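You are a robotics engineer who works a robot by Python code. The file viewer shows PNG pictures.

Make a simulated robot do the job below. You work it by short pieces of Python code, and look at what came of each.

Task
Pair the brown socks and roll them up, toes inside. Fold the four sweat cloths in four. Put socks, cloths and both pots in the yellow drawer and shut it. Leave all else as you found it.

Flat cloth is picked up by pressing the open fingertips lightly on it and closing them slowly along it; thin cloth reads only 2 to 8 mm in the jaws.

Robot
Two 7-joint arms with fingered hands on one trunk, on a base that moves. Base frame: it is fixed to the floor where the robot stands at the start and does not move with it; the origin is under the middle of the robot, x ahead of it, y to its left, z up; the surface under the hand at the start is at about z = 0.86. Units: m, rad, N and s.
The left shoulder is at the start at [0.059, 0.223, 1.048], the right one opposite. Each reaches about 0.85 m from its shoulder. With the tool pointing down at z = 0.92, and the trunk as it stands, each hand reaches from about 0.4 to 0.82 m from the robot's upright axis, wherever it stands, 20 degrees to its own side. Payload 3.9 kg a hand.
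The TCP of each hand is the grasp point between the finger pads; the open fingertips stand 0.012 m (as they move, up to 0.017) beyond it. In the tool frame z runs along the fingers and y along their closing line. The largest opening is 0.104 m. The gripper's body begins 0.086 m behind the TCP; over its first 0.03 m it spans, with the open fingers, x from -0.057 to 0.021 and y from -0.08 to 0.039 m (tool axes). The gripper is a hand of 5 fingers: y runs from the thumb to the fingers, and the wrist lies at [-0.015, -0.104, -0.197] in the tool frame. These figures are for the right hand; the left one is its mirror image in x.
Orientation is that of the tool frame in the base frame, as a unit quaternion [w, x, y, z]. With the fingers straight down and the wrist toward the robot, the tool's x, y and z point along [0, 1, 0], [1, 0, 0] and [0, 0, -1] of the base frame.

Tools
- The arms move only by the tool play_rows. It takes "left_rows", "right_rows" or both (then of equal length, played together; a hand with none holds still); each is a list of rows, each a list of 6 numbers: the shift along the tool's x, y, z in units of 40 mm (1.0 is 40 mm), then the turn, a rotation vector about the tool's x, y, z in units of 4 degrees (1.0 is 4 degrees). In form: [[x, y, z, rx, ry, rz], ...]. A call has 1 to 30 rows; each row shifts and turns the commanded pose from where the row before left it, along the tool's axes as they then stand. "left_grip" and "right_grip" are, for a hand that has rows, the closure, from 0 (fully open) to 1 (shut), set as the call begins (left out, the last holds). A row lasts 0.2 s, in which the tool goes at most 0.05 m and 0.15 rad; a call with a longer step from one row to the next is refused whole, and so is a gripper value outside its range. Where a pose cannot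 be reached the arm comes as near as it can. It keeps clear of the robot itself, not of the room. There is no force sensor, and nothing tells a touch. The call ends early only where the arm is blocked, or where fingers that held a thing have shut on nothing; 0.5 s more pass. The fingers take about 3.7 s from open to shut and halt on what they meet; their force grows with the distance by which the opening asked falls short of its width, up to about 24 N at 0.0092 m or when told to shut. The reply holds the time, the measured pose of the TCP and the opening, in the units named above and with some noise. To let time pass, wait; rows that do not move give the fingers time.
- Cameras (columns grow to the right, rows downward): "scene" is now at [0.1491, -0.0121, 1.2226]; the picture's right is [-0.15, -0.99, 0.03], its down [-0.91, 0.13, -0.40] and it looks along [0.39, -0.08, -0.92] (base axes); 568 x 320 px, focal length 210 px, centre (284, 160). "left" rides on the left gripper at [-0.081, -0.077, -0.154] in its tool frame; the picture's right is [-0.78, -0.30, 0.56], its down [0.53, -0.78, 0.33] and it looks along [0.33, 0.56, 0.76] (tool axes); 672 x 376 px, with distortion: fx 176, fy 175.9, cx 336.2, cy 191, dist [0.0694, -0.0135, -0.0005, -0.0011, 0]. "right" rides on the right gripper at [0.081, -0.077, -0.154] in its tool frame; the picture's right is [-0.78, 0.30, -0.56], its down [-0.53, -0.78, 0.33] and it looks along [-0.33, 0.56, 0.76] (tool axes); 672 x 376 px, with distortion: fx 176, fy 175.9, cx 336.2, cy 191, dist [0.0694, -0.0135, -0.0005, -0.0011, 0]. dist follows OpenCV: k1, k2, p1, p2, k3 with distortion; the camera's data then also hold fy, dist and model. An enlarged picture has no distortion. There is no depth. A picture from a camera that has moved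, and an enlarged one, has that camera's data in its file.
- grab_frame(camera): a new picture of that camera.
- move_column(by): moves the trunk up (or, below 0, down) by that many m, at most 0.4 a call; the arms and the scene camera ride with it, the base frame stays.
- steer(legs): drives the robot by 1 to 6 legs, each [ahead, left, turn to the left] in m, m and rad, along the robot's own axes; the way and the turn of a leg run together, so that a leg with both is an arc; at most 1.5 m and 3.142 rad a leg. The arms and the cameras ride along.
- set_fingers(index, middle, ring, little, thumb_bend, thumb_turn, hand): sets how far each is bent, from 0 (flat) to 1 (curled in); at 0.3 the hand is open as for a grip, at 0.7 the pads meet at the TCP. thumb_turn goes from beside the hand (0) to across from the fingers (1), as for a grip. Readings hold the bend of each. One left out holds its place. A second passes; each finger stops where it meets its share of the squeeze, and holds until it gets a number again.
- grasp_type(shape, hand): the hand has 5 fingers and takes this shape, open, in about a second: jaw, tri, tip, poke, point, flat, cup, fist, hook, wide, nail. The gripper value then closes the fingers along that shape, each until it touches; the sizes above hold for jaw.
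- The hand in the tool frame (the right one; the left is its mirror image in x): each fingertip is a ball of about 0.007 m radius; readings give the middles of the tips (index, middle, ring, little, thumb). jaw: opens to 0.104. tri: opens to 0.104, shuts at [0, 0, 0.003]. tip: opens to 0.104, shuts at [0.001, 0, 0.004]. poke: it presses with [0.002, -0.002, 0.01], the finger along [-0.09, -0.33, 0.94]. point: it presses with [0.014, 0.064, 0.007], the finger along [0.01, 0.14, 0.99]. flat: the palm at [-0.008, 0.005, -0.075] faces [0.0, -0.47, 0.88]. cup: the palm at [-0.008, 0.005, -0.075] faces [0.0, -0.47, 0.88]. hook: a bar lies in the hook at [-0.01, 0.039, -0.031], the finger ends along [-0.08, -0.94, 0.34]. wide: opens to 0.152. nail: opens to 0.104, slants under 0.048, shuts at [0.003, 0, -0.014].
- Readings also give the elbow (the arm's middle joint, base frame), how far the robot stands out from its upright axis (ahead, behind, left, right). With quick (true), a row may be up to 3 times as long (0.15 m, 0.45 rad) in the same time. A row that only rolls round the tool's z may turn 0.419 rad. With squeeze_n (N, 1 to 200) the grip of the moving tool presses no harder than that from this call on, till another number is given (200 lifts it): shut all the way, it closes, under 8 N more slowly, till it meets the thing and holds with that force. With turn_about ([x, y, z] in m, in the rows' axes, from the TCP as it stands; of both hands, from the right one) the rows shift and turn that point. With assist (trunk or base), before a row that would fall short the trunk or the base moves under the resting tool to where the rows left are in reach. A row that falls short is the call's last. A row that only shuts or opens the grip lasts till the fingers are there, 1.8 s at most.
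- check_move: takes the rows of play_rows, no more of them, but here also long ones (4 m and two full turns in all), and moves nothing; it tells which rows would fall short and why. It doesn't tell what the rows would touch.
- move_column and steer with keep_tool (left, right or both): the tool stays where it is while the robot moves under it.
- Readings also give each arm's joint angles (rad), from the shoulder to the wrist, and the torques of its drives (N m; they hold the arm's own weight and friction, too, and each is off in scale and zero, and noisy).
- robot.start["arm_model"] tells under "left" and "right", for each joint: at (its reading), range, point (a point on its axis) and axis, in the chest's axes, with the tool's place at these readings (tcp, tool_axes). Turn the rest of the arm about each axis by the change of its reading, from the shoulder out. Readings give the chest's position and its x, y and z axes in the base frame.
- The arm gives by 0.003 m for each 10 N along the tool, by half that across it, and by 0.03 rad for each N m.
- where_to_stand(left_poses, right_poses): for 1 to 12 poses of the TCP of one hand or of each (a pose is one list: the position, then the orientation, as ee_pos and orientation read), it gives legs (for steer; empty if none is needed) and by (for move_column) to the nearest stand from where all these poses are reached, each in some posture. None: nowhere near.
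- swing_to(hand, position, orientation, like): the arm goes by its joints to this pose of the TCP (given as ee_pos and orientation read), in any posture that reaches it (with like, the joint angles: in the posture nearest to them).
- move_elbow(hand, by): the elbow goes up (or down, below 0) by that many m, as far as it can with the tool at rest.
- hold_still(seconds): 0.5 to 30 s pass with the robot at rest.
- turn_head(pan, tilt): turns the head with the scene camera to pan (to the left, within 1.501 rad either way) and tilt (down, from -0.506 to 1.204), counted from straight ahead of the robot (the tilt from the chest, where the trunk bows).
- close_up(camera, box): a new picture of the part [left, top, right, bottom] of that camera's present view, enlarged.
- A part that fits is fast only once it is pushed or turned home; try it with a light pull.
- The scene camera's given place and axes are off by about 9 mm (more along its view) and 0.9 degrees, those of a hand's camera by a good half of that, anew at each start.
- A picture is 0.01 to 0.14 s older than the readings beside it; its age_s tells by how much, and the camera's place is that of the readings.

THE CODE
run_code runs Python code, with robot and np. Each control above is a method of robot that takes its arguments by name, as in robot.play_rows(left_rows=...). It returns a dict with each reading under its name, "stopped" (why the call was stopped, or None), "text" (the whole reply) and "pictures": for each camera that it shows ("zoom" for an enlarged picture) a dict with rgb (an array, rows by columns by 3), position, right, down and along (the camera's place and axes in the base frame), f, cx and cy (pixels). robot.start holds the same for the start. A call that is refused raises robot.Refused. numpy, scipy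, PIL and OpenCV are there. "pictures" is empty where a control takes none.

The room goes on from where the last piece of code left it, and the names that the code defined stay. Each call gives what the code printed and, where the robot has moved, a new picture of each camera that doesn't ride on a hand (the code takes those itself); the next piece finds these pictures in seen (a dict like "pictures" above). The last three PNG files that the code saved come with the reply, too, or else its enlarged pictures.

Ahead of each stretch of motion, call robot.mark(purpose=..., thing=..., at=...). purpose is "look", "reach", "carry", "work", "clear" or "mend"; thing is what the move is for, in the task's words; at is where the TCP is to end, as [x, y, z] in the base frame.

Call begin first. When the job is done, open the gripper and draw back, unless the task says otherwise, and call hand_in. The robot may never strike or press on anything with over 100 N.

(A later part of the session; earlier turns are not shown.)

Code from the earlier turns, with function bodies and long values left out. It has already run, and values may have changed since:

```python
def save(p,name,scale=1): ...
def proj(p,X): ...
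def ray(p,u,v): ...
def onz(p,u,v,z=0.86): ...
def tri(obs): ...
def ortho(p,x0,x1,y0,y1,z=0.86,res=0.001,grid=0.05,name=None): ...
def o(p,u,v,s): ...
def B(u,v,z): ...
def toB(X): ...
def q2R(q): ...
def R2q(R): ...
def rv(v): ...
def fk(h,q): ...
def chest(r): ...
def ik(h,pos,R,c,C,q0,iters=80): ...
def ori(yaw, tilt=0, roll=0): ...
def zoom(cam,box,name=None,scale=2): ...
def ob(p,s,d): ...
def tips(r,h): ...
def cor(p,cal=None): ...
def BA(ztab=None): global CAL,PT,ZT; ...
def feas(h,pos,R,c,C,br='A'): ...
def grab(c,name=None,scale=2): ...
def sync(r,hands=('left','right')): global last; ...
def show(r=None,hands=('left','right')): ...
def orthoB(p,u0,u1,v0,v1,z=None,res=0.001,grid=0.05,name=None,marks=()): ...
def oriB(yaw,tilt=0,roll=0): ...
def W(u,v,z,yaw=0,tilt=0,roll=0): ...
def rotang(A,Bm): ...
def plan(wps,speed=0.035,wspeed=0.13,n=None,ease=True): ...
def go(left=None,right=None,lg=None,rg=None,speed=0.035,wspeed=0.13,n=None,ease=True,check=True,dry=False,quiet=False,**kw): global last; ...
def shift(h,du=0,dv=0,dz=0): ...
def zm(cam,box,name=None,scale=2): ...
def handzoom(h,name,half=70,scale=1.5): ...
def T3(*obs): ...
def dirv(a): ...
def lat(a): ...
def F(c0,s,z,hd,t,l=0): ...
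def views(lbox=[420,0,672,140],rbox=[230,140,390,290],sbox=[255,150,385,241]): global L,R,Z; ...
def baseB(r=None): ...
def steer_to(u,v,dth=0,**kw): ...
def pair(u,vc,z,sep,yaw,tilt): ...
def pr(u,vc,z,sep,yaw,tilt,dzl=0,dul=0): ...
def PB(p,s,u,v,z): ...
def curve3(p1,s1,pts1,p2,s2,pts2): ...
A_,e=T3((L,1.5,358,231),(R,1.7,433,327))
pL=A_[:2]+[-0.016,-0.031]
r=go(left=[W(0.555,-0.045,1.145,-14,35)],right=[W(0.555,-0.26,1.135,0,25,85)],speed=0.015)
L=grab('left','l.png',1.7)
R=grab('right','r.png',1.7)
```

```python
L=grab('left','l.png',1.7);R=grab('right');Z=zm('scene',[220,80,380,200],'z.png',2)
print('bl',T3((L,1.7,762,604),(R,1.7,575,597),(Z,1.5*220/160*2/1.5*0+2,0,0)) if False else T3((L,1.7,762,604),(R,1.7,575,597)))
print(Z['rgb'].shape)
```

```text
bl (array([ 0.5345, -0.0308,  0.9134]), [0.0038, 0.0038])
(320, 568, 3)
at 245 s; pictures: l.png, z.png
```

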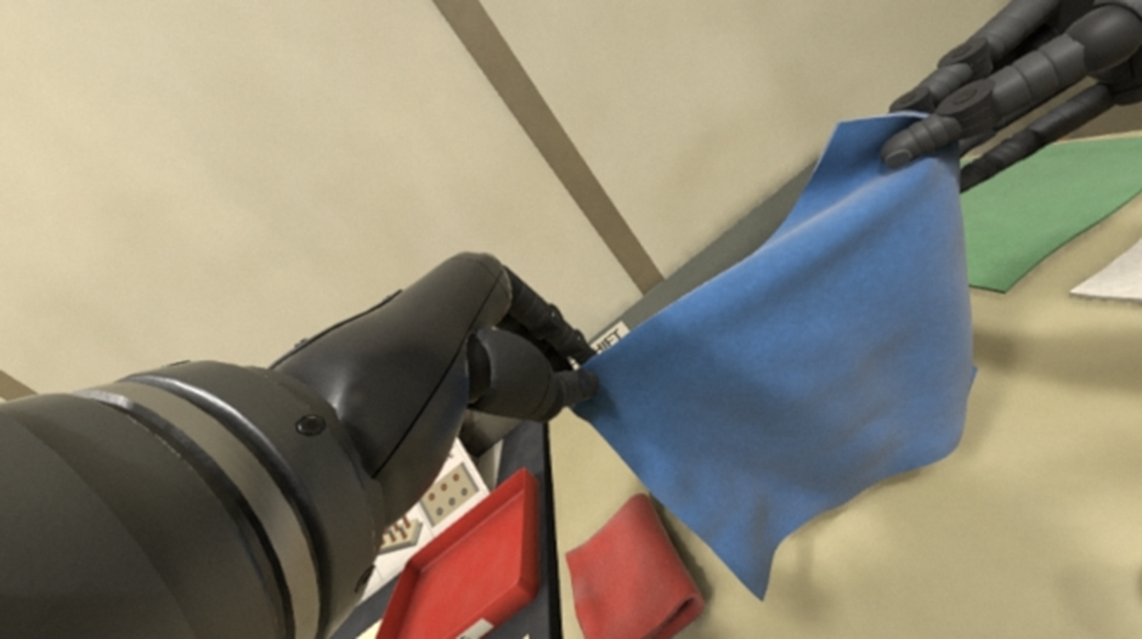

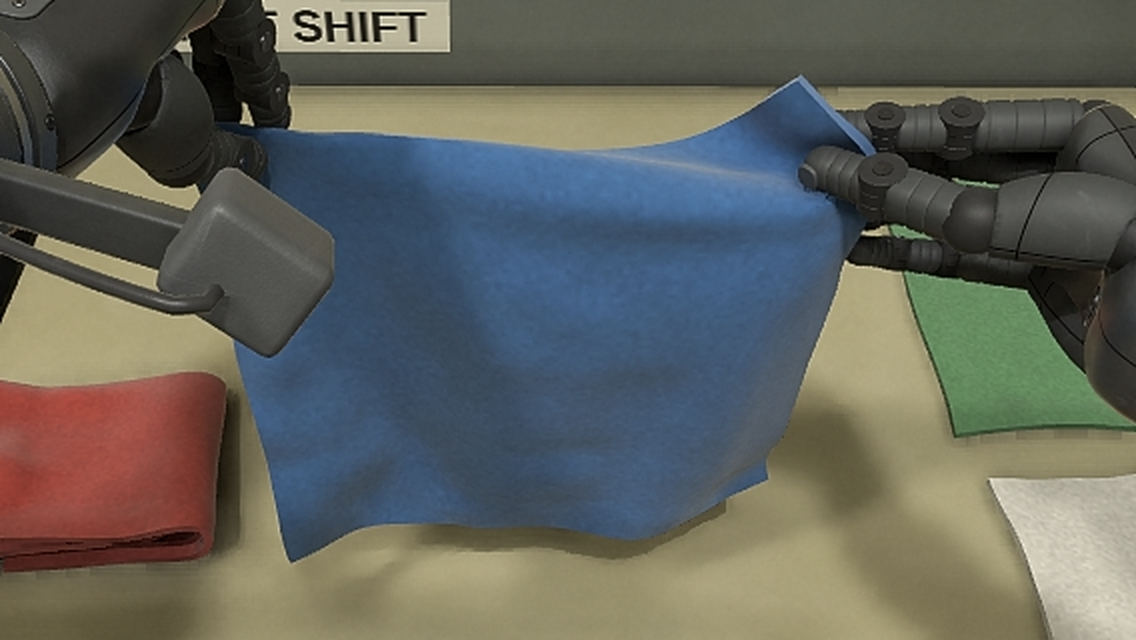

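```python
robot.mark(purpose="work", thing="fold the blue sweat cloth in half", at=B(0.62,-0.26,0.89).tolist())
r=go(left=[W(0.545,-0.05,1.118,-14,35),W(0.578,-0.05,1.092,-14,33),W(0.67,-0.05,1.033,-14,28),W(0.772,-0.05,0.968,-14,22)],
     right=[W(0.545,-0.265,1.108,0,25,85),W(0.578,-0.265,1.082,2,25,82),W(0.668,-0.265,1.025,6,22,72),W(0.768,-0.265,0.962,10,20,62)],speed=0.018)
L=grab('left','l.png',1.7);R=grab('right','r.png',1.7);Z=zm('scene',[220,80,400,200],'z.png',1.7)
```

```text
t 249.7 stopped None base [0.1386, -0.0733, 0.381] chest [0.1234, -0.0803, 1.1792] pitch 2.1
left uvz [ 0.7706 -0.0483  0.9718] err mm [-1.4  1.7  3.8] rot err [-0.2 -0.2  0.5] gap 0.0 bend [0.65, 0.68, 0.72, 0.72, 0.7, 1.0]
   tipz [0.9692 0.969  0.9702 0.9835 0.9645] q [1.508, 0.515, -1.614, 1.461, 0.593, -0.789, 1.134] tau [16.52, 1.78, 5.58, 0.08, -1.5, 0.13, -0.03] elbow [0.42 0.24 1.15]
right uvz [ 0.7662 -0.2629  0.9625] err mm [-1.8  2.1  0.5] rot err [-0.   0.3 -0.3] gap 0.0 bend [0.69, 0.71, 0.72, 0.72, 0.7, 1.0]
   tipz [0.9679 0.9503 0.9386 0.9312 0.9595] q [1.372, 0.744, -1.693, 1.241, 0.276, 0.188, 2.316] tau [17.27, 3.11, 7.66, 0.19, 0.08, -0.01, -0.16] elbow [ 0.37 -0.55  1.12]
at 250 s; pictures: scene, l.png, r.png, z.png
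```

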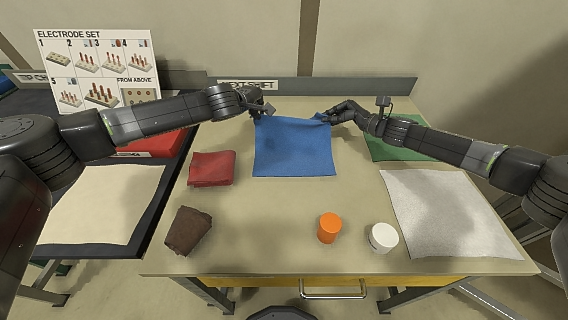

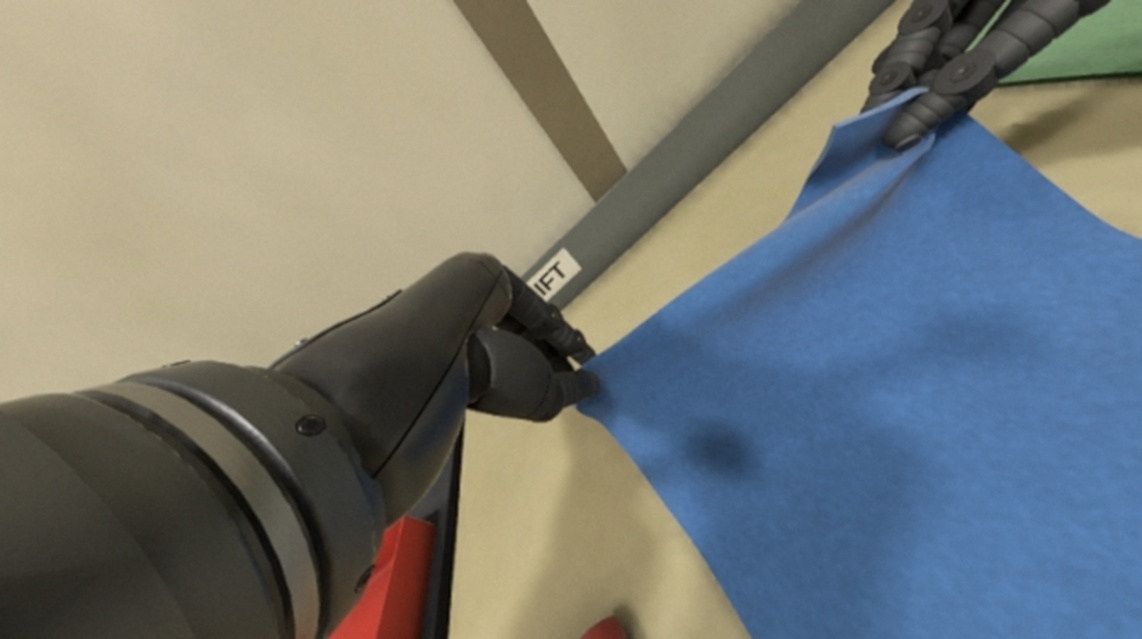

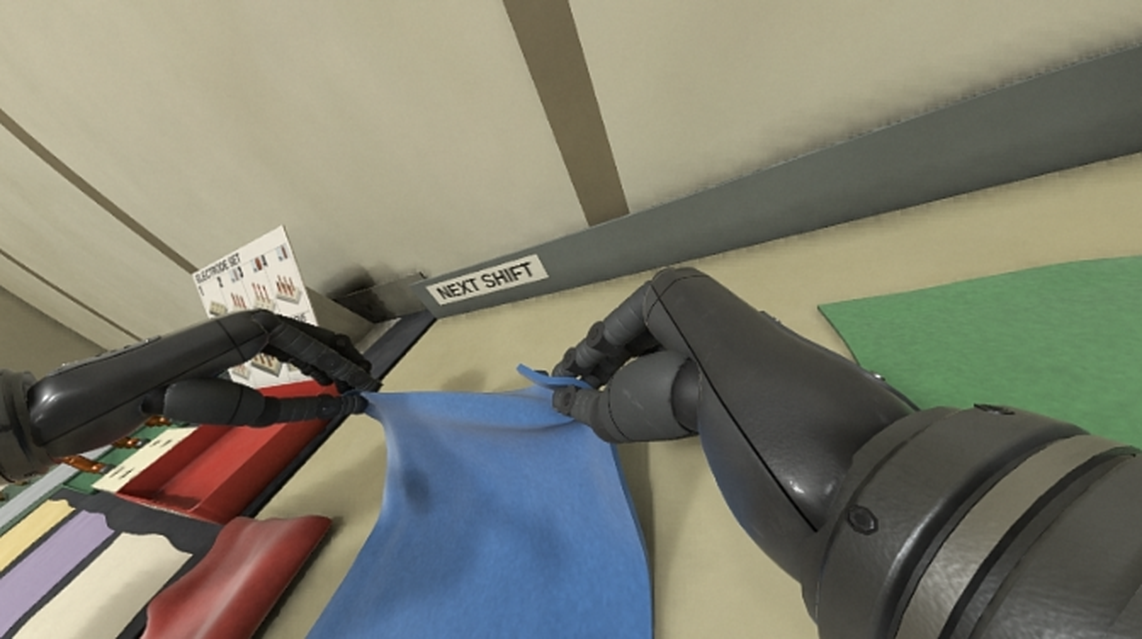

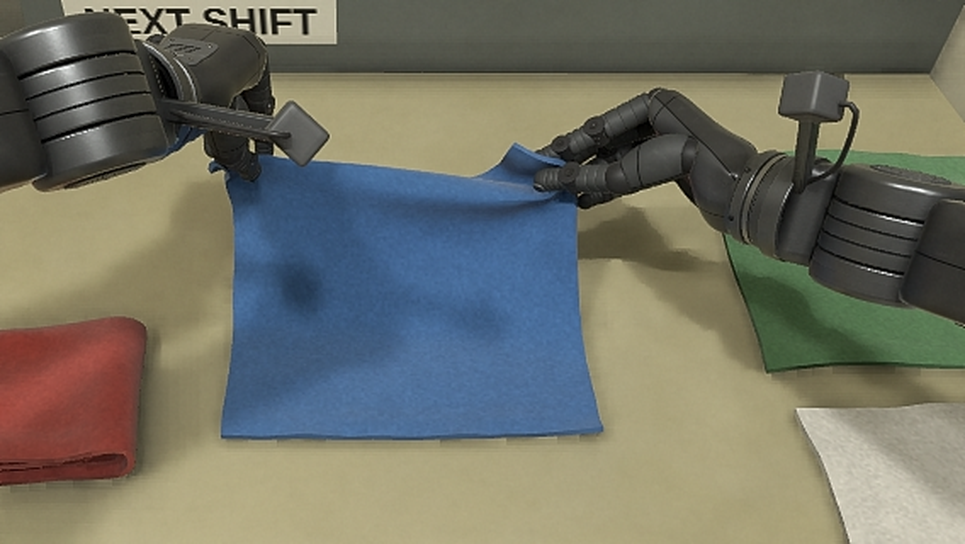

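```python
nl=PB(Z,1.7,221,435,0.865); nr=PB(Z,1.7,603,431,0.865); print(nl,nr)
ul,vl=nl[:2]; ur,vr=nr[:2]
r=go(left=[W(ul+0.128,vl-0.024,0.978,-14,24),W(ul+0.075,vl-0.024,0.96,-14,26),W(ul+0.034,vl-0.024,0.917,-14,28)],
     right=[W(ur+0.128,vr+0.018,0.966,22,28,48),W(ur+0.082,vr+0.018,0.952,40,32,28),W(ur+0.046,vr+0.018,0.917,55,35,12)],speed=0.015)
L=grab('left','l.png',1.7);R=grab('right','r.png',1.7);Z=zm('scene',[220,100,400,210],'z.png',1.9)
```

```text
[ 0.6025 -0.0325  0.865 ] [ 0.6054 -0.2902  0.865 ]
t 252.8 stopped None base [0.1386, -0.0733, 0.381] chest [0.1223, -0.0808, 1.1804] pitch 2.0
left uvz [ 0.6355 -0.056   0.9201] err mm [-1.   0.5  3.1] rot err [-0.4 -0.6  0.4] gap 0.0 bend [0.65, 0.68, 0.72, 0.72, 0.7, 1.0]
   tipz [0.9183 0.9182 0.9184 0.9311 0.9113] q [1.274, 0.689, -1.63, 2.0, 0.063, -1.079, 1.501] tau [13.14, 4.37, 5.2, 2.05, -1.67, -0.85, -0.14] elbow [0.37 0.29 1.09]
right uvz [ 0.6495 -0.2693  0.9174] err mm [-1.9  2.9  0.4] rot err [-0.2  0.1  0. ] gap 0.0 bend [0.69, 0.71, 0.72, 0.72, 0.7, 1.0]
   tipz [0.9183 0.9111 0.9115 0.9203 0.9092] q [1.279, 0.942, -1.613, 1.515, -0.22, 0.407, 1.696] tau [15.11, 5.68, 7.58, -0.47, 0.07, -0.4, -0.19] elbow [ 0.32 -0.6   1.11]
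at 253 s; pictures: scene, l.png, r.png, z.png
```

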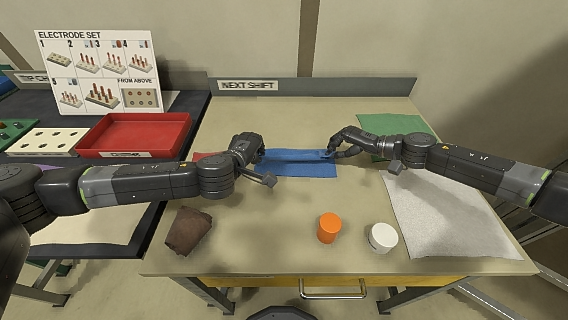

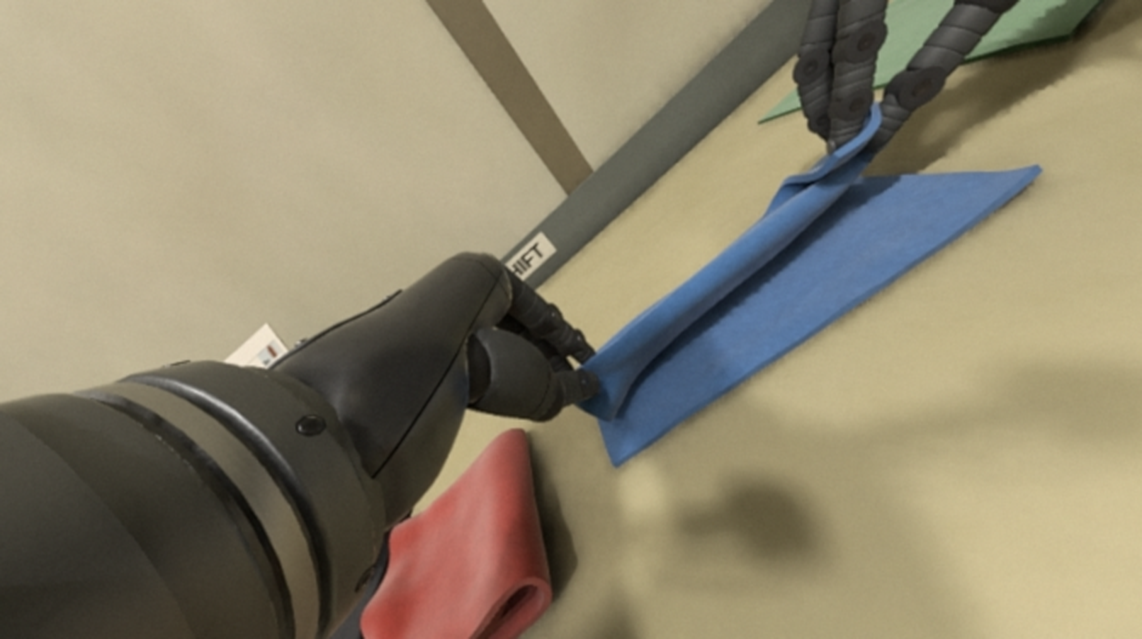

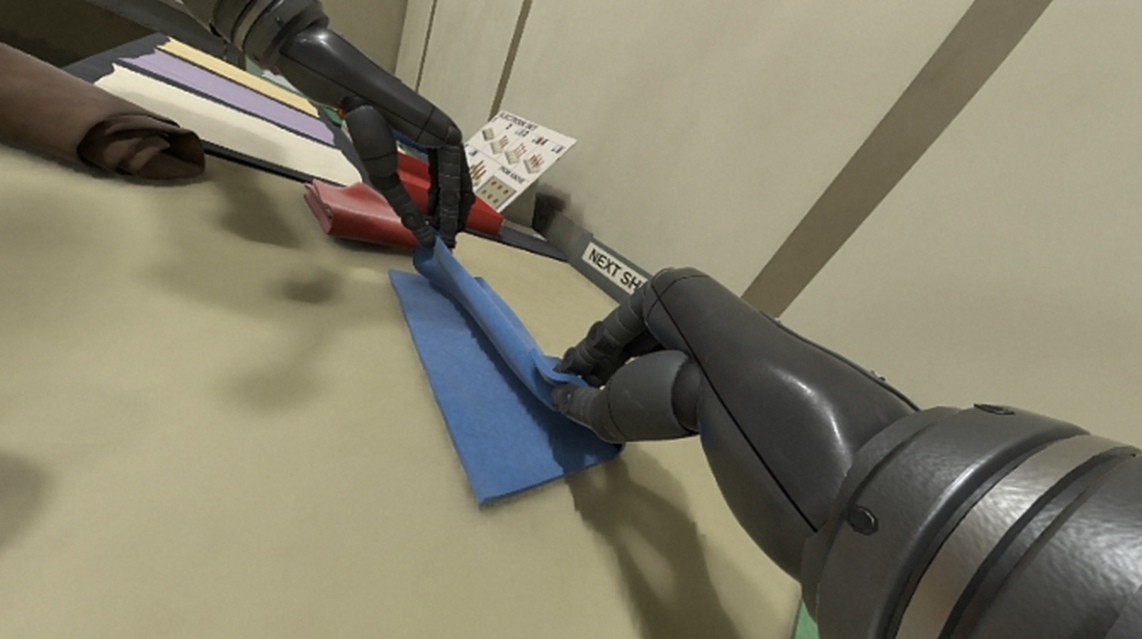

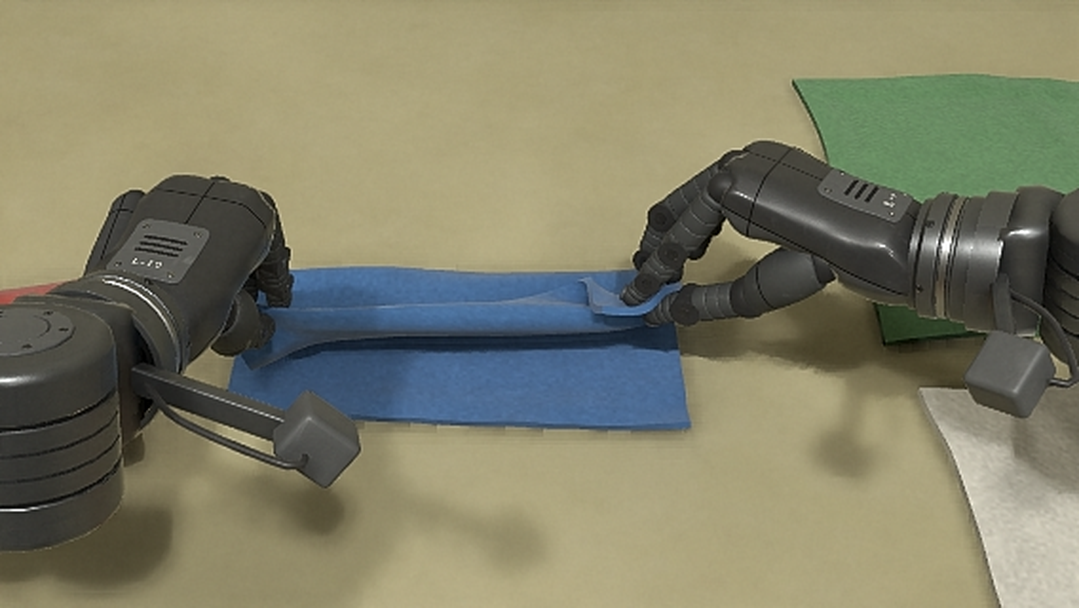

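```python
print(PB(Z,1.9,229,414,0.865),PB(Z,1.9,690,426,0.865),PB(Z,1.9,400,268,0.875),PB(Z,1.9,620,273,0.875))
r=go(left=W(0.625,-0.060,0.897,-14,32),right=W(0.632,-0.267,0.90,55,38,8),speed=0.008)
Z0=zm('scene',[220,100,400,210],'z0.png',1.7)
robot.mark(purpose="clear", thing="blue sweat cloth", at=B(0.59,-0.30,0.95).tolist())
r=go(left=W(0.615,-0.055,0.903,-14,28),right=W(0.626,-0.277,0.906,55,34,8),lg=0.72,rg=0.72,n=6,quiet=True)
r=go(left=[W(0.585,-0.04,0.915,-16,24),W(0.58,-0.02,0.975,-25,15)],right=[W(0.602,-0.312,0.917,55,28,5),W(0.61,-0.335,0.96,62,15)],speed=0.02)
L=grab('left','l.png',1.7);Z=zm('scene',[220,100,400,210],'z.png',1.9)
```

```text
[ 0.6077 -0.0365  0.865 ] [ 0.5987 -0.2917  0.865 ] [ 0.7133 -0.1324  0.875 ] [ 0.7088 -0.2666  0.875 ]
t 254.8 stopped None base [0.1386, -0.0733, 0.381] chest [0.1223, -0.0808, 1.1789] pitch 2.0
left uvz [ 0.6237 -0.0573  0.8996] err mm [-1.3  2.7  2.6] rot err [-0.1 -0.2  0. ] gap 0.0 bend [0.65, 0.68, 0.72, 0.72, 0.7, 1.0]
   tipz [0.8983 0.8983 0.898  0.9105 0.891 ] q [1.201, 0.688, -1.662, 2.018, -0.115, -1.108, 1.585] tau [12.75, 2.14, 5.12, 3.01, -1.53, -0.3, -0.03] elbow [0.37 0.29 1.07]
right uvz [ 0.6301 -0.2657  0.9009] err mm [-1.9  1.3  0.9] rot err [-0.   0.4 -0.1] gap 0.0 bend [0.69, 0.71, 0.72, 0.72, 0.7, 1.0]
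   tipz [0.9016 0.8955 0.8968 0.9065 0.8923] q [1.124, 0.981, -1.487, 1.599, -0.192, 0.347, 1.525] tau [14.46, 3.94, 7.55, 1.56, 0.29, 0.04, -0.06] elbow [ 0.3  -0.61  1.09]
t 258.7 stopped None base [0.1386, -0.0733, 0.381] chest [0.1222, -0.0807, 1.1784] pitch 2.0
left uvz [ 0.5792 -0.0159  0.9781] err mm [-0.8  4.1  3.1] rot err [-0.2 -0.3  0.5] gap 0.0295 bend [0.59, 0.59, 0.59, 0.59, 0.58, 1.0]
   tipz [0.9805 0.9792 0.9834 0.9963 0.9694] q [1.578, 0.908, -1.663, 2.176, 0.688, -0.948, 1.138] tau [11.4, -0.3, 5.39, 1.44, -1.32, 0.43, -0.02] elbow [0.34 0.35 1.17]
right uvz [ 0.6081 -0.3344  0.9605] err mm [-1.9  0.6  0.5] rot err [-0.2 -0.1  0.2] gap 0.029 bend [0.59, 0.59, 0.59, 0.59, 0.59, 1.0]
   tipz [0.9622 0.9625 0.9661 0.9787 0.9517] q [1.887, 1.033, -2.121, 1.679, -0.654, 0.55, 2.098] tau [13.26, -2.5, 8.35, -0.29, 0.45, -0.59, -0.04] elbow [ 0.3  -0.62  1.22]
at 259 s; pictures: scene, z0.png, l.png, z.png
```

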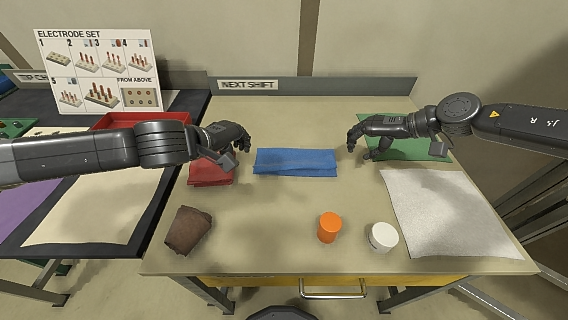

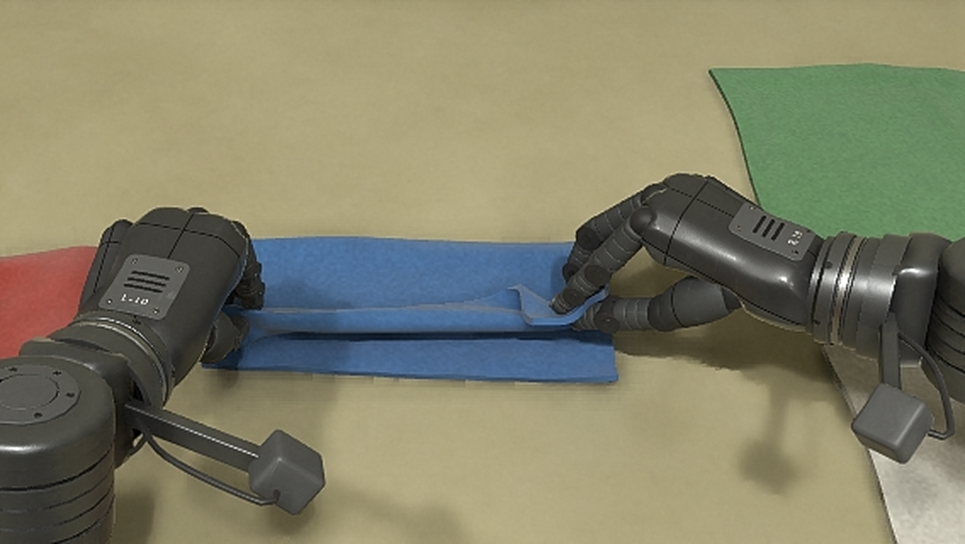

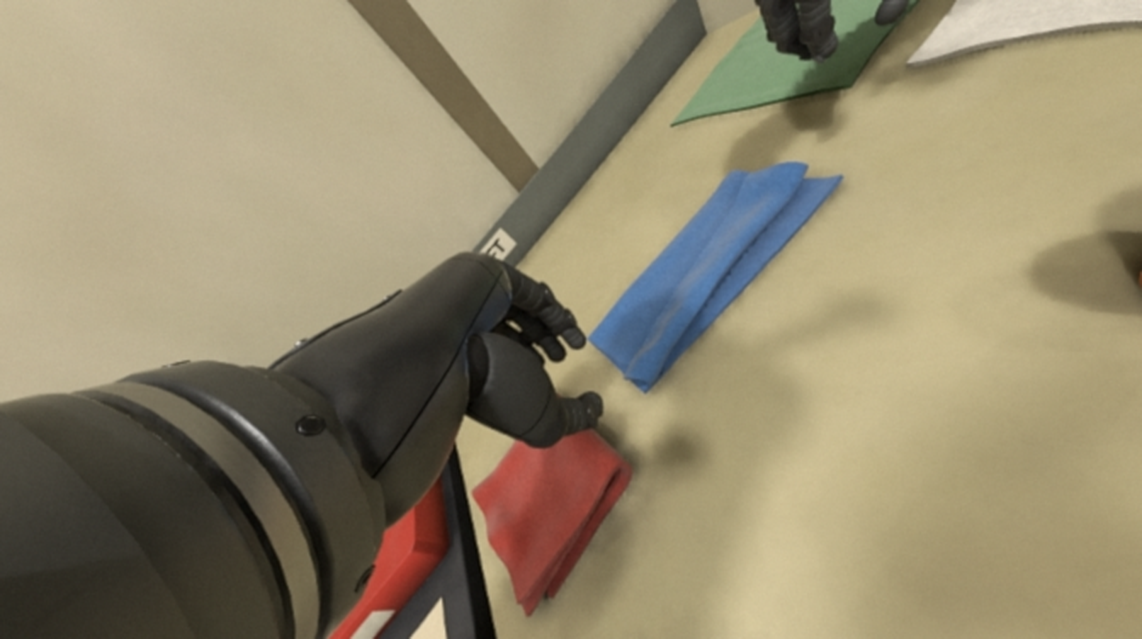

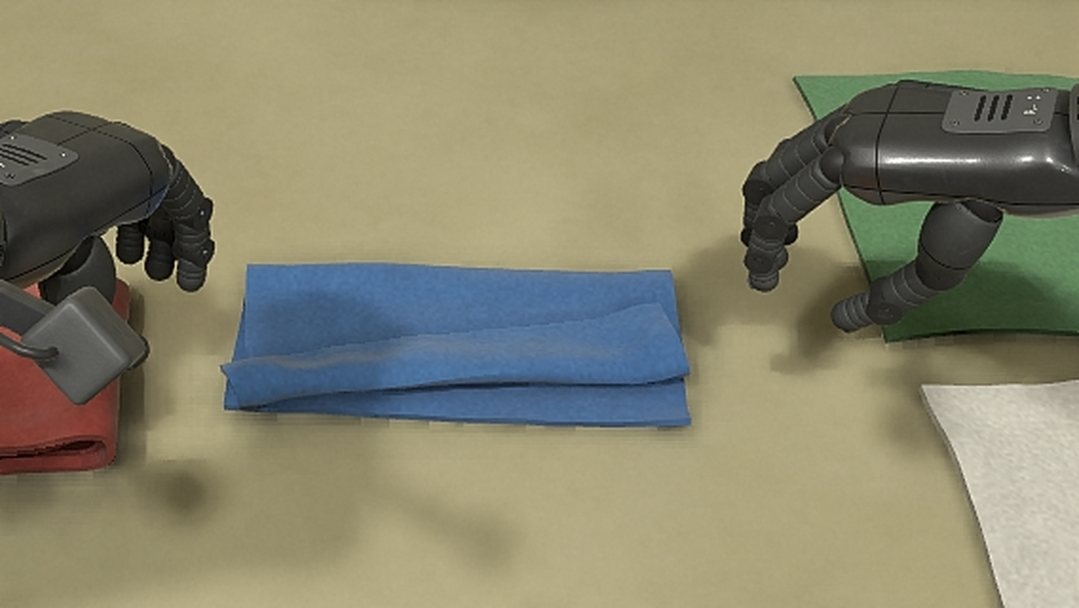

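```python
R=zm('right',[200,90,360,250],'r.png',1.9);Lz=zm('left',[320,70,520,250],'l.png',1.7);Z=zm('scene',[245,130,345,186],'z.png',2)
```

```text
at 259 s; pictures: r.png, l.png, z.png
```

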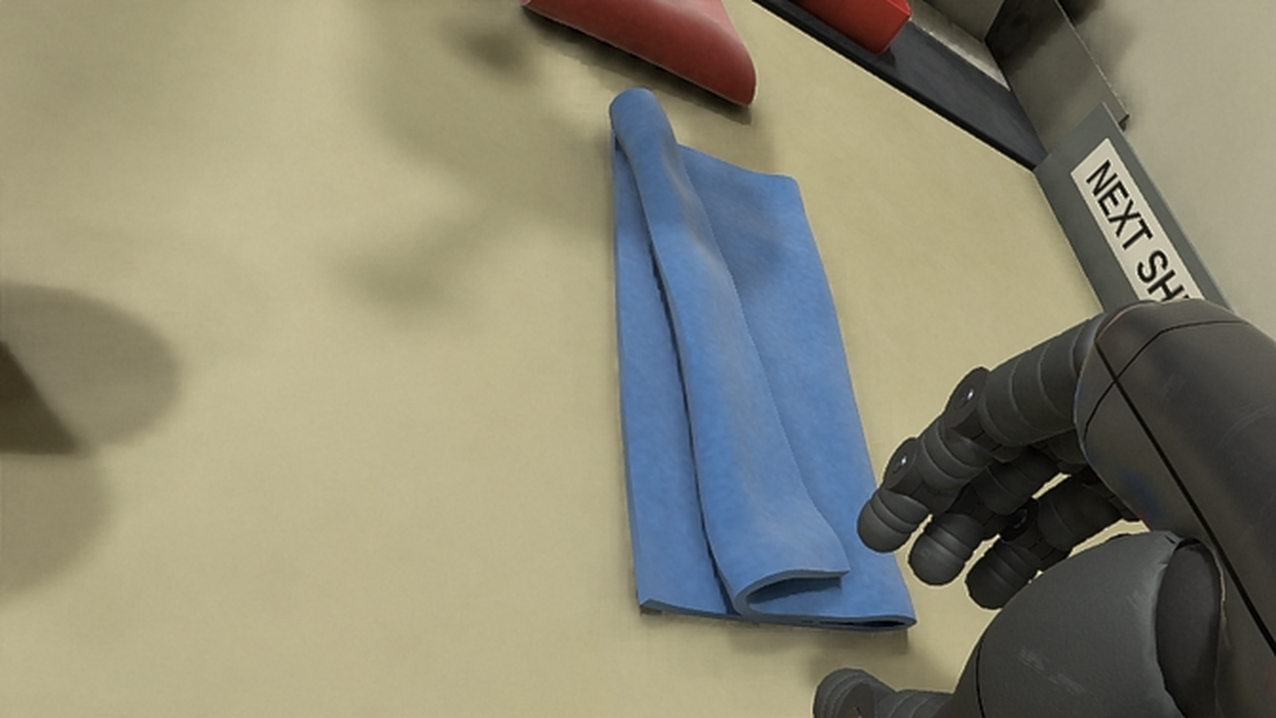

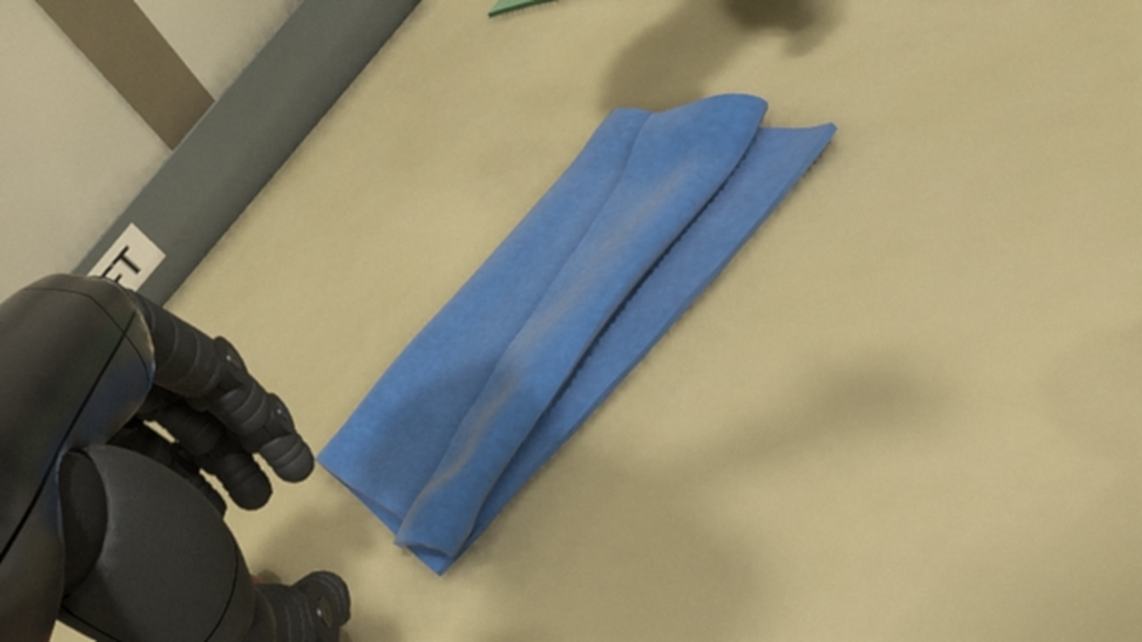

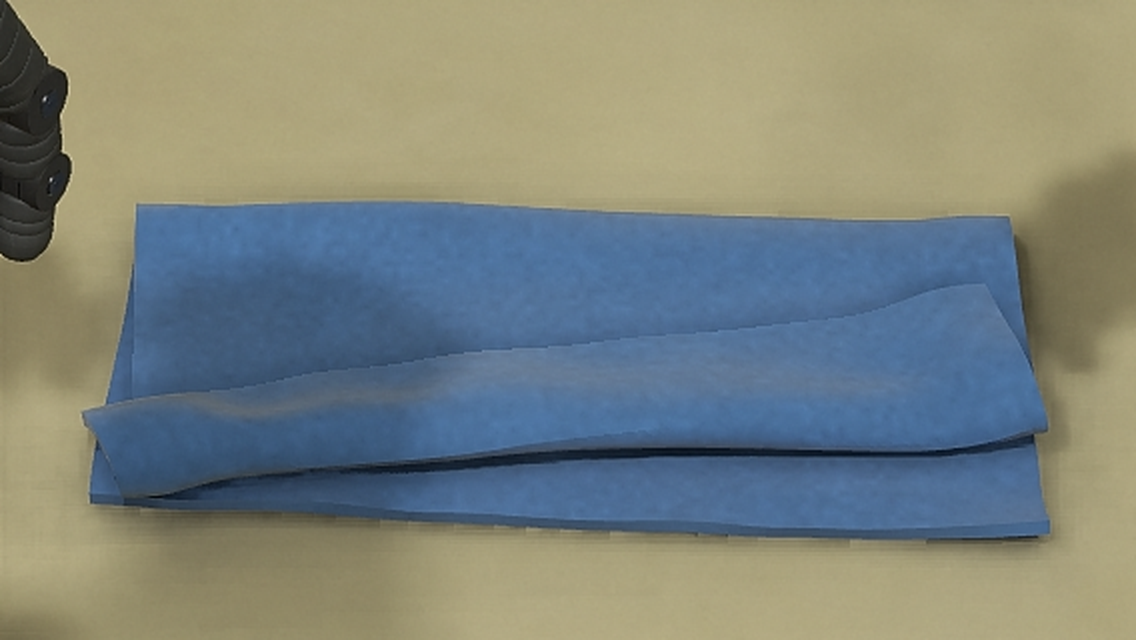

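```python
print('hem R corner',T3((Z,2,985,284),(R,1.9,848,570),(Lz,1.7,650,114)))
print('hem R fold',T3((Z,2,1046,430),(R,1.9,735,597),(Lz,1.7,766,104)))
print('hem L corner',T3((Z,2,83,412),(Lz,1.7,395,541)))
print('hem L fold',T3((Z,2,125,497),(Lz,1.7,452,562)))
print('near R',T3((Z,2,1049,521),(R,1.9,644,599),(Lz,1.7,835,124)),'near L',T3((Z,2,90,495),(Lz,1.7,442,573)))
print('fold R',T3((Z,2,1009,217),(R,1.9,914,618),(Lz,1.7,614,111)),'fold L',T3((Z,2,137,205),(Lz,1.7,318,459),(R,1.9,796,179)))
for x in curve3(Z,2,[(150,396),(240,387),(350,369),(470,351),(650,337),(850,314),(940,289)],R,1.9,[(660,105),(680,150),(700,205),(730,275),(765,380),(800,480),(825,520),(848,570)]): print(x)
```

```text
hem R corner (array([ 0.6722, -0.2818,  0.8842]), [0.0008, 0.0019, 0.0021])
hem R fold (array([ 0.6245, -0.2922,  0.8784]), [0.0013, 0.0008, 0.002])
hem L corner (array([ 0.6268, -0.032 ,  0.8827]), [0.0007, 0.0007])
hem L fold (array([ 0.6166, -0.0415,  0.8571]), [0.0004, 0.0004])
near R (array([ 0.5977, -0.2899,  0.8698]), [0.0006, 0.0015, 0.0011]) near L (array([ 0.6067, -0.0345,  0.871 ]), [0.0001, 0.0001])
fold R (array([ 0.7077, -0.2961,  0.8748]), [0.001, 0.0013, 0.0009]) fold L (array([ 0.708 , -0.0395,  0.8791]), [0.0009, 0.0002, 0.0008])
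(array([ 0.6608, -0.0445,  0.8492]), 0.0)
(array([ 0.6555, -0.0714,  0.8592]), 0.0)
(array([ 0.6642, -0.1025,  0.8571]), 0.0)
(array([ 0.7403, -0.1392,  0.7809]), 0.0)
(array([ 0.7069, -0.1942,  0.8241]), 0.0)
(array([ 0.6724, -0.2461,  0.8713]), 0.0)
(array([ 0.683 , -0.2738,  0.87  ]), 0.0004)
at 259 s; pictures: none, as the robot has not moved
```

```python
robot.mark(purpose="mend", thing="turned-over edge of the blue sweat cloth", at=B(0.65,-0.264,0.884).tolist())
r=go(left=[W(0.625,-0.05,0.935,-16,-8),W(0.634,-0.056,0.905,-14,-20),W(0.633,-0.056,0.8862,-14,-21)],right=[W(0.655,-0.285,0.935,28,-8),W(0.668,-0.262,0.905,10,-20),W(0.667,-0.262,0.8882,10,-21)],lg=0.74,rg=0.74,speed=0.015)
L=zm('left',[270,140,470,290],'l.png',1.5);R=zm('right',[200,140,400,290],'r.png',1.5);Z=zm('scene',[235,120,355,188],'z.png',1.8)
```

```text
CHECK 12 rows: right hand would fall short: row 9, 10 (row 9: joint 5, 7 at its end (1 is at the shoulder); short by 0.014 m and 0.122 rad; another posture of the arm reaches the last pose; with assist the robot looks for a place from which the rows are in reach)
Traceback (most recent call last):
  File "code79", line 3, in <module>
    r=go(left=[W(0.625,-0.05,0.935,-16,-8),W(0.634,-0.056,0.905,-14,-20),W(0.633,-0.056,0.8862,-14,-21)],right=[W(0.655,-0.285,0.935,28,-8),W(0.668,-0.262,0.905,10,-20),W(0.667,-0.262,0.8882,10,-21)],lg=0.74,rg=0.74,speed=0.015)
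  File "code14", line 43, in go
    raise RuntimeError('not in reach')
RuntimeError: not in reach
at 259 s; pictures: scene
```

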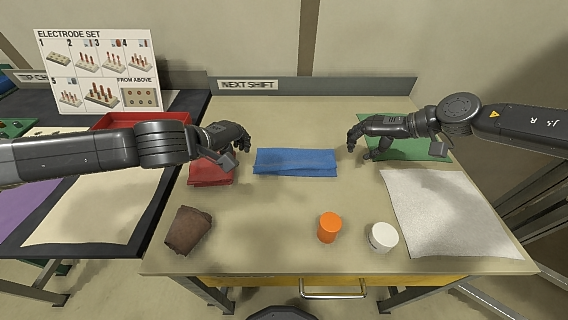

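```python
a=dict(left=[W(0.60,-0.035,0.96,-20,8),W(0.625,-0.05,0.935,-16,-8),W(0.634,-0.056,0.905,-14,-20),W(0.633,-0.056,0.8862,-14,-21)],right=[W(0.63,-0.305,0.95,25,26),W(0.655,-0.275,0.935,10,4),W(0.668,-0.262,0.905,10,-20),W(0.667,-0.262,0.8882,10,-21)],lg=0.74,rg=0.74,speed=0.015)
if go(**a,dry=True):
    r=go(**a)
    L=zm('left',[270,140,470,290],'l.png',1.5);R=zm('right',[200,140,400,290],'r.png',1.5);Z=zm('scene',[235,120,355,188],'z.png',1.8)
```

```text
CHECK 16 rows: every row is in reach
t 262.4 stopped None base [0.1386, -0.0733, 0.381] chest [0.1233, -0.0798, 1.1793] pitch 2.0
left uvz [ 0.632  -0.0526  0.8889] err mm [-1.   3.4  2.7] rot err [-0.2 -0.2  0.5] gap 0.0277 bend [0.6, 0.6, 0.59, 0.59, 0.59, 1.0]
   tipz [0.8782 0.8788 0.8816 0.8915 0.8933] q [1.548, 0.41, -1.691, 1.41, 1.335, -1.213, 0.815] tau [16.45, 1.09, 5.01, 1.23, -0.72, 0.46, 0.04] elbow [0.43 0.21 1.16]
right uvz [ 0.6649 -0.2601  0.8893] err mm [-2.1  1.9  1.1] rot err [-0.3  0.3 -0.1] gap 0.0275 bend [0.6, 0.6, 0.59, 0.6, 0.59, 1.0]
   tipz [0.8786 0.8785 0.882  0.892  0.8941] q [1.812, 0.405, -2.157, 1.302, 1.721, -0.916, 0.686] tau [18.87, 0.11, 5.81, -1.43, -0.29, 0.4, 0.02] elbow [ 0.42 -0.46  1.23]
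at 262 s; pictures: scene, l.png, r.png, z.png
```

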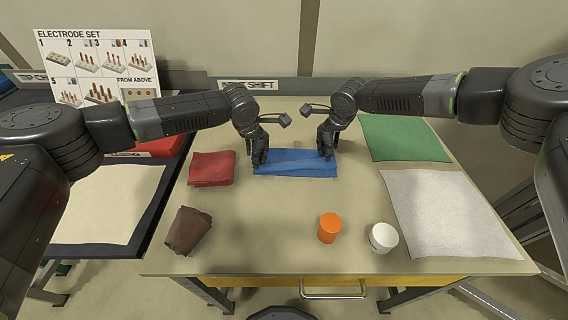

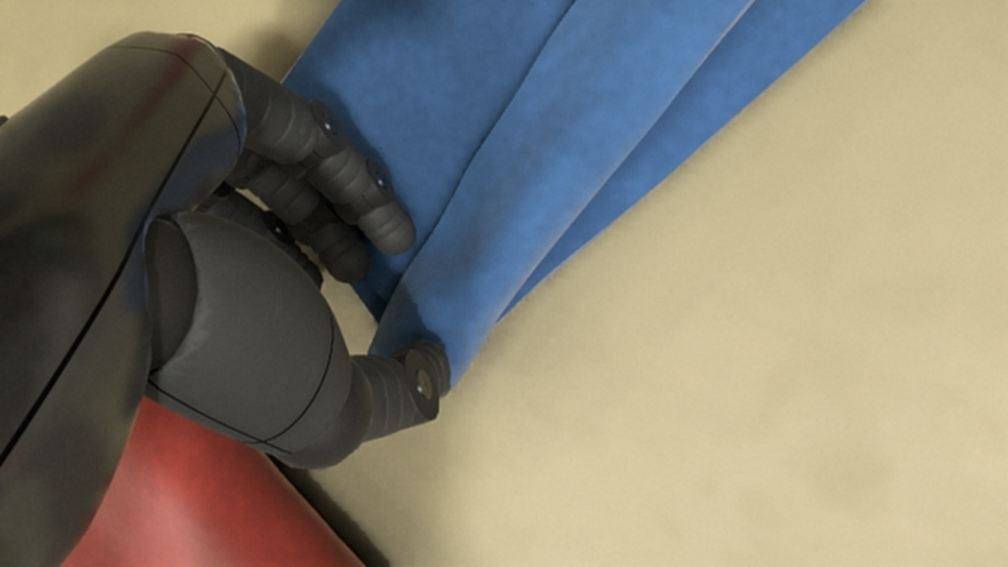

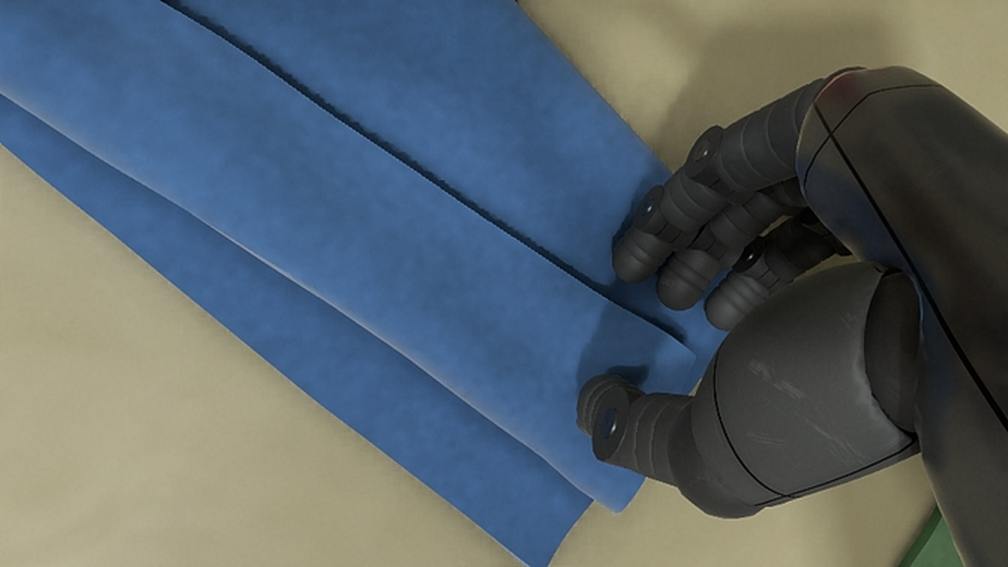

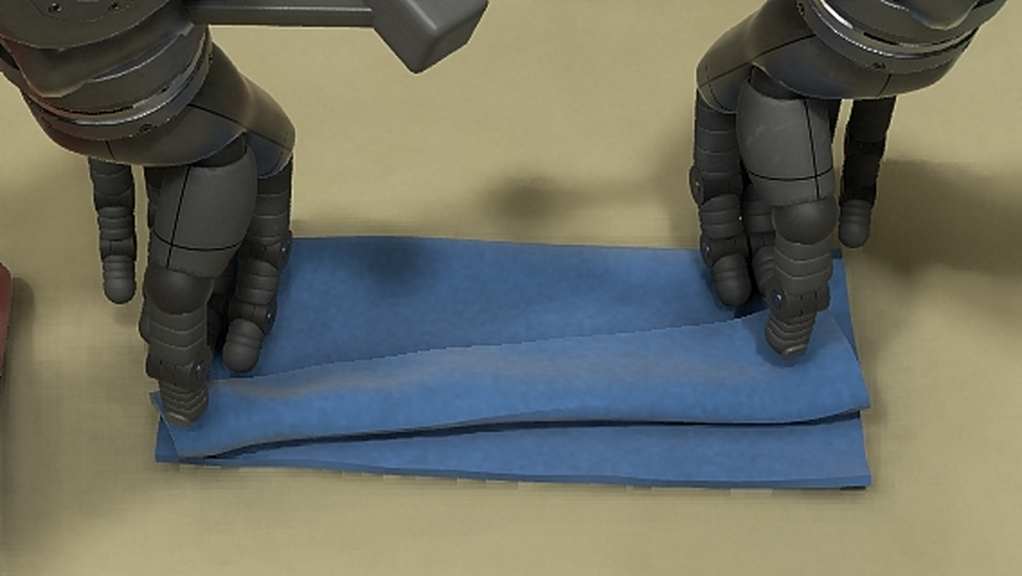

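```python
r=go(left=W(0.632,-0.061,0.8838,-14,-21),right=W(0.666,-0.263,0.8858,10,-21),n=2,quiet=True)
r=go(left=W(0.620,-0.059,0.8795,-14,-21),right=W(0.651,-0.265,0.881,10,-21),lg=1.0,rg=1.0,n=5,ease=False,squeeze_n=12)
print(r['left_fingertips'],r['right_fingertips'])
r=go(left=W(0.622,-0.059,0.898,-14,-12),right=W(0.645,-0.265,0.902,10,-12),speed=0.008,quiet=True)
L=zm('left',[270,140,470,290],'l.png',1.5);R=zm('right',[200,140,400,290],'r.png',1.5);Z=zm('scene',[235,120,355,188],'z.png',1.8)
```

```text
t 265.3 stopped None base [0.1386, -0.0733, 0.381] chest [0.123, -0.0799, 1.1793] pitch 2.0
left uvz [ 0.6191 -0.0562  0.8823] err mm [-0.9  2.8  2.8] rot err [-0.2 -0.2  0.3] gap 0.0 bend [0.69, 0.71, 0.71, 0.71, 0.7, 1.0]
   tipz [0.8761 0.8763 0.8812 0.8919 0.8827] q [1.538, 0.421, -1.696, 1.464, 1.307, -1.213, 0.864] tau [15.76, -0.48, 4.87, 0.94, -0.53, 0.23, 0.05] elbow [0.43 0.22 1.16]
right uvz [ 0.6494 -0.2633  0.8825] err mm [-1.6  1.7  1.5] rot err [-0.4  0.3 -0.1] gap 0.0 bend [0.7, 0.71, 0.72, 0.71, 0.7, 1.0]
   tipz [0.8775 0.8771 0.8807 0.8923 0.881 ] q [1.822, 0.438, -2.176, 1.386, 1.672, -0.892, 0.75] tau [18.16, -0.29, 6.21, -1.96, -0.14, 0.17, -0.09] elbow [ 0.42 -0.47  1.23]
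[[-0.007, 0.0045, 0.005], [0.0126, 0.0022, 0.0055], [0.0282, 0.0001, 0.001], [0.0424, 0.0035, -0.0119], [-0.0012, -0.012, 0.0041]] [[0.0067, 0.0032, 0.0042], [-0.0109, 0.0017, 0.0051], [-0.0278, 0.0009, 0.0014], [-0.0427, 0.0035, -0.0121], [-0.0008, -0.0052, 0.0036]]
at 268 s; pictures: scene, l.png, r.png, z.png
```

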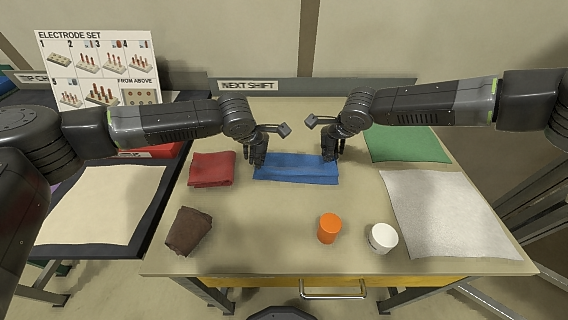

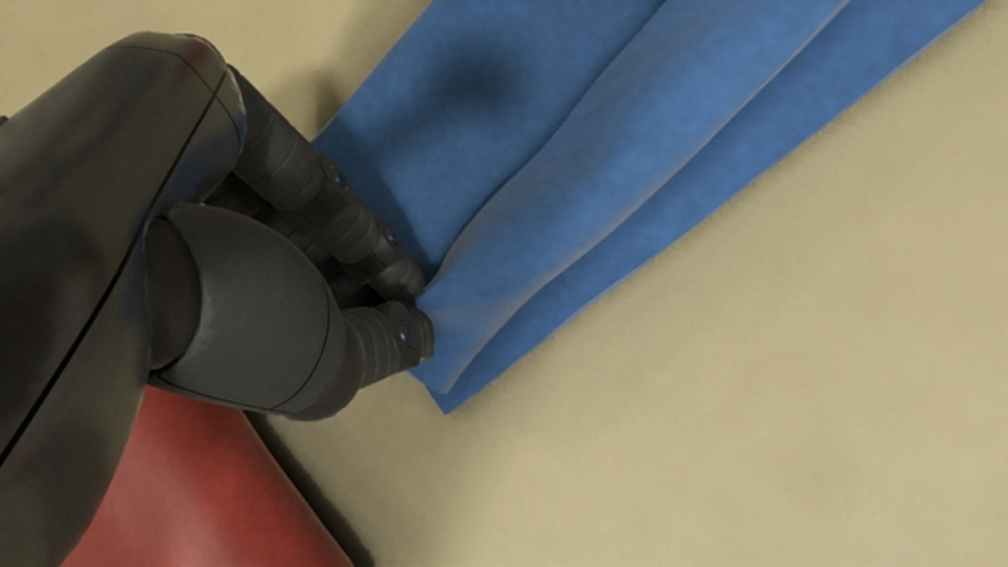

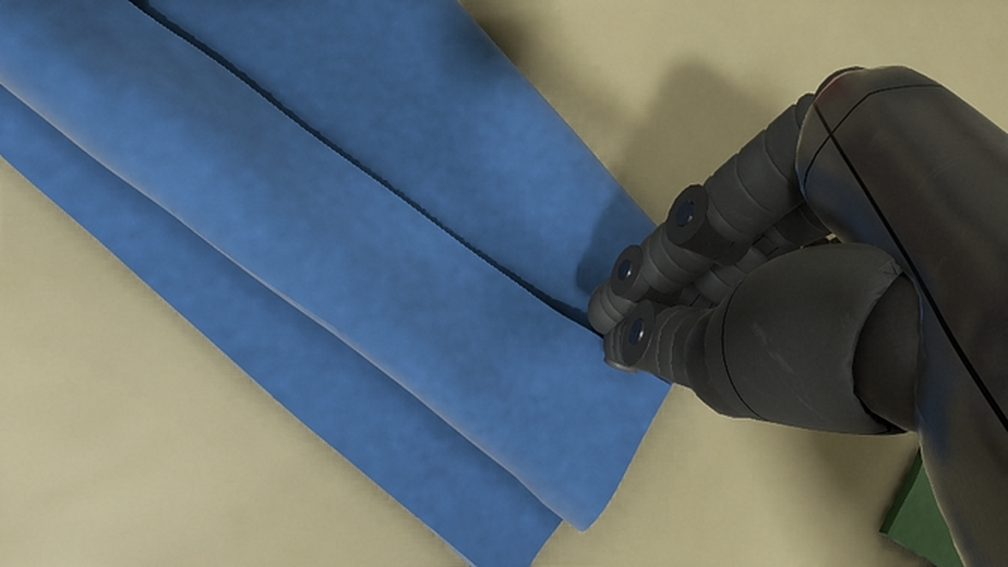

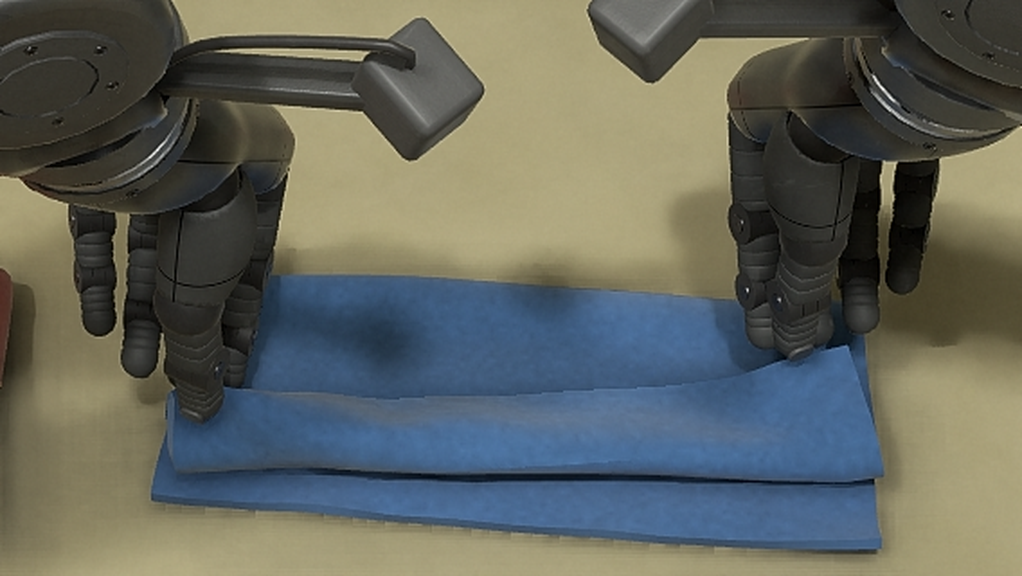

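```python
r=go(left=W(0.618,-0.052,0.945,-14,10),right=W(0.66,-0.27,0.93,10,-5),rg=0.6,n=8)
L=zm('left',[400,20,640,220],'l.png',1.5);R=zm('right',[160,120,400,320],'r.png',1.5);Z=zm('scene',[235,130,355,198],'z.png',1.8)
```

```text
t 272.1 stopped None base [0.1386, -0.0733, 0.381] chest [0.1225, -0.0799, 1.1792] pitch 2.0
left uvz [ 0.6164 -0.0492  0.9474] err mm [-1.6  2.8  2.4] rot err [-0.2 -0.4  0.2] gap 0.0 bend [0.68, 0.71, 0.72, 0.72, 0.7, 1.0]
   tipz [0.944  0.9432 0.9457 0.958  0.9422] q [1.567, 0.661, -1.702, 1.976, 0.681, -1.119, 1.326] tau [13.78, -0.03, 5.73, 0.97, -1.29, 0.42, 0.03] elbow [0.39 0.29 1.16]
right uvz [ 0.6576 -0.2678  0.9316] err mm [-2.4  2.2  1.6] rot err [-0.1 -0.1 -0.1] gap 0.0409 bend [0.54, 0.54, 0.54, 0.54, 0.55, 1.0]
   tipz [0.925  0.9257 0.9292 0.9413 0.9313] q [1.92, 0.581, -2.15, 1.653, 1.286, -0.808, 1.065] tau [17.41, -1.23, 6.82, -1.13, -0.48, 0.34, 0.05] elbow [ 0.39 -0.51  1.25]
at 272 s; pictures: scene, l.png, r.png, z.png
```

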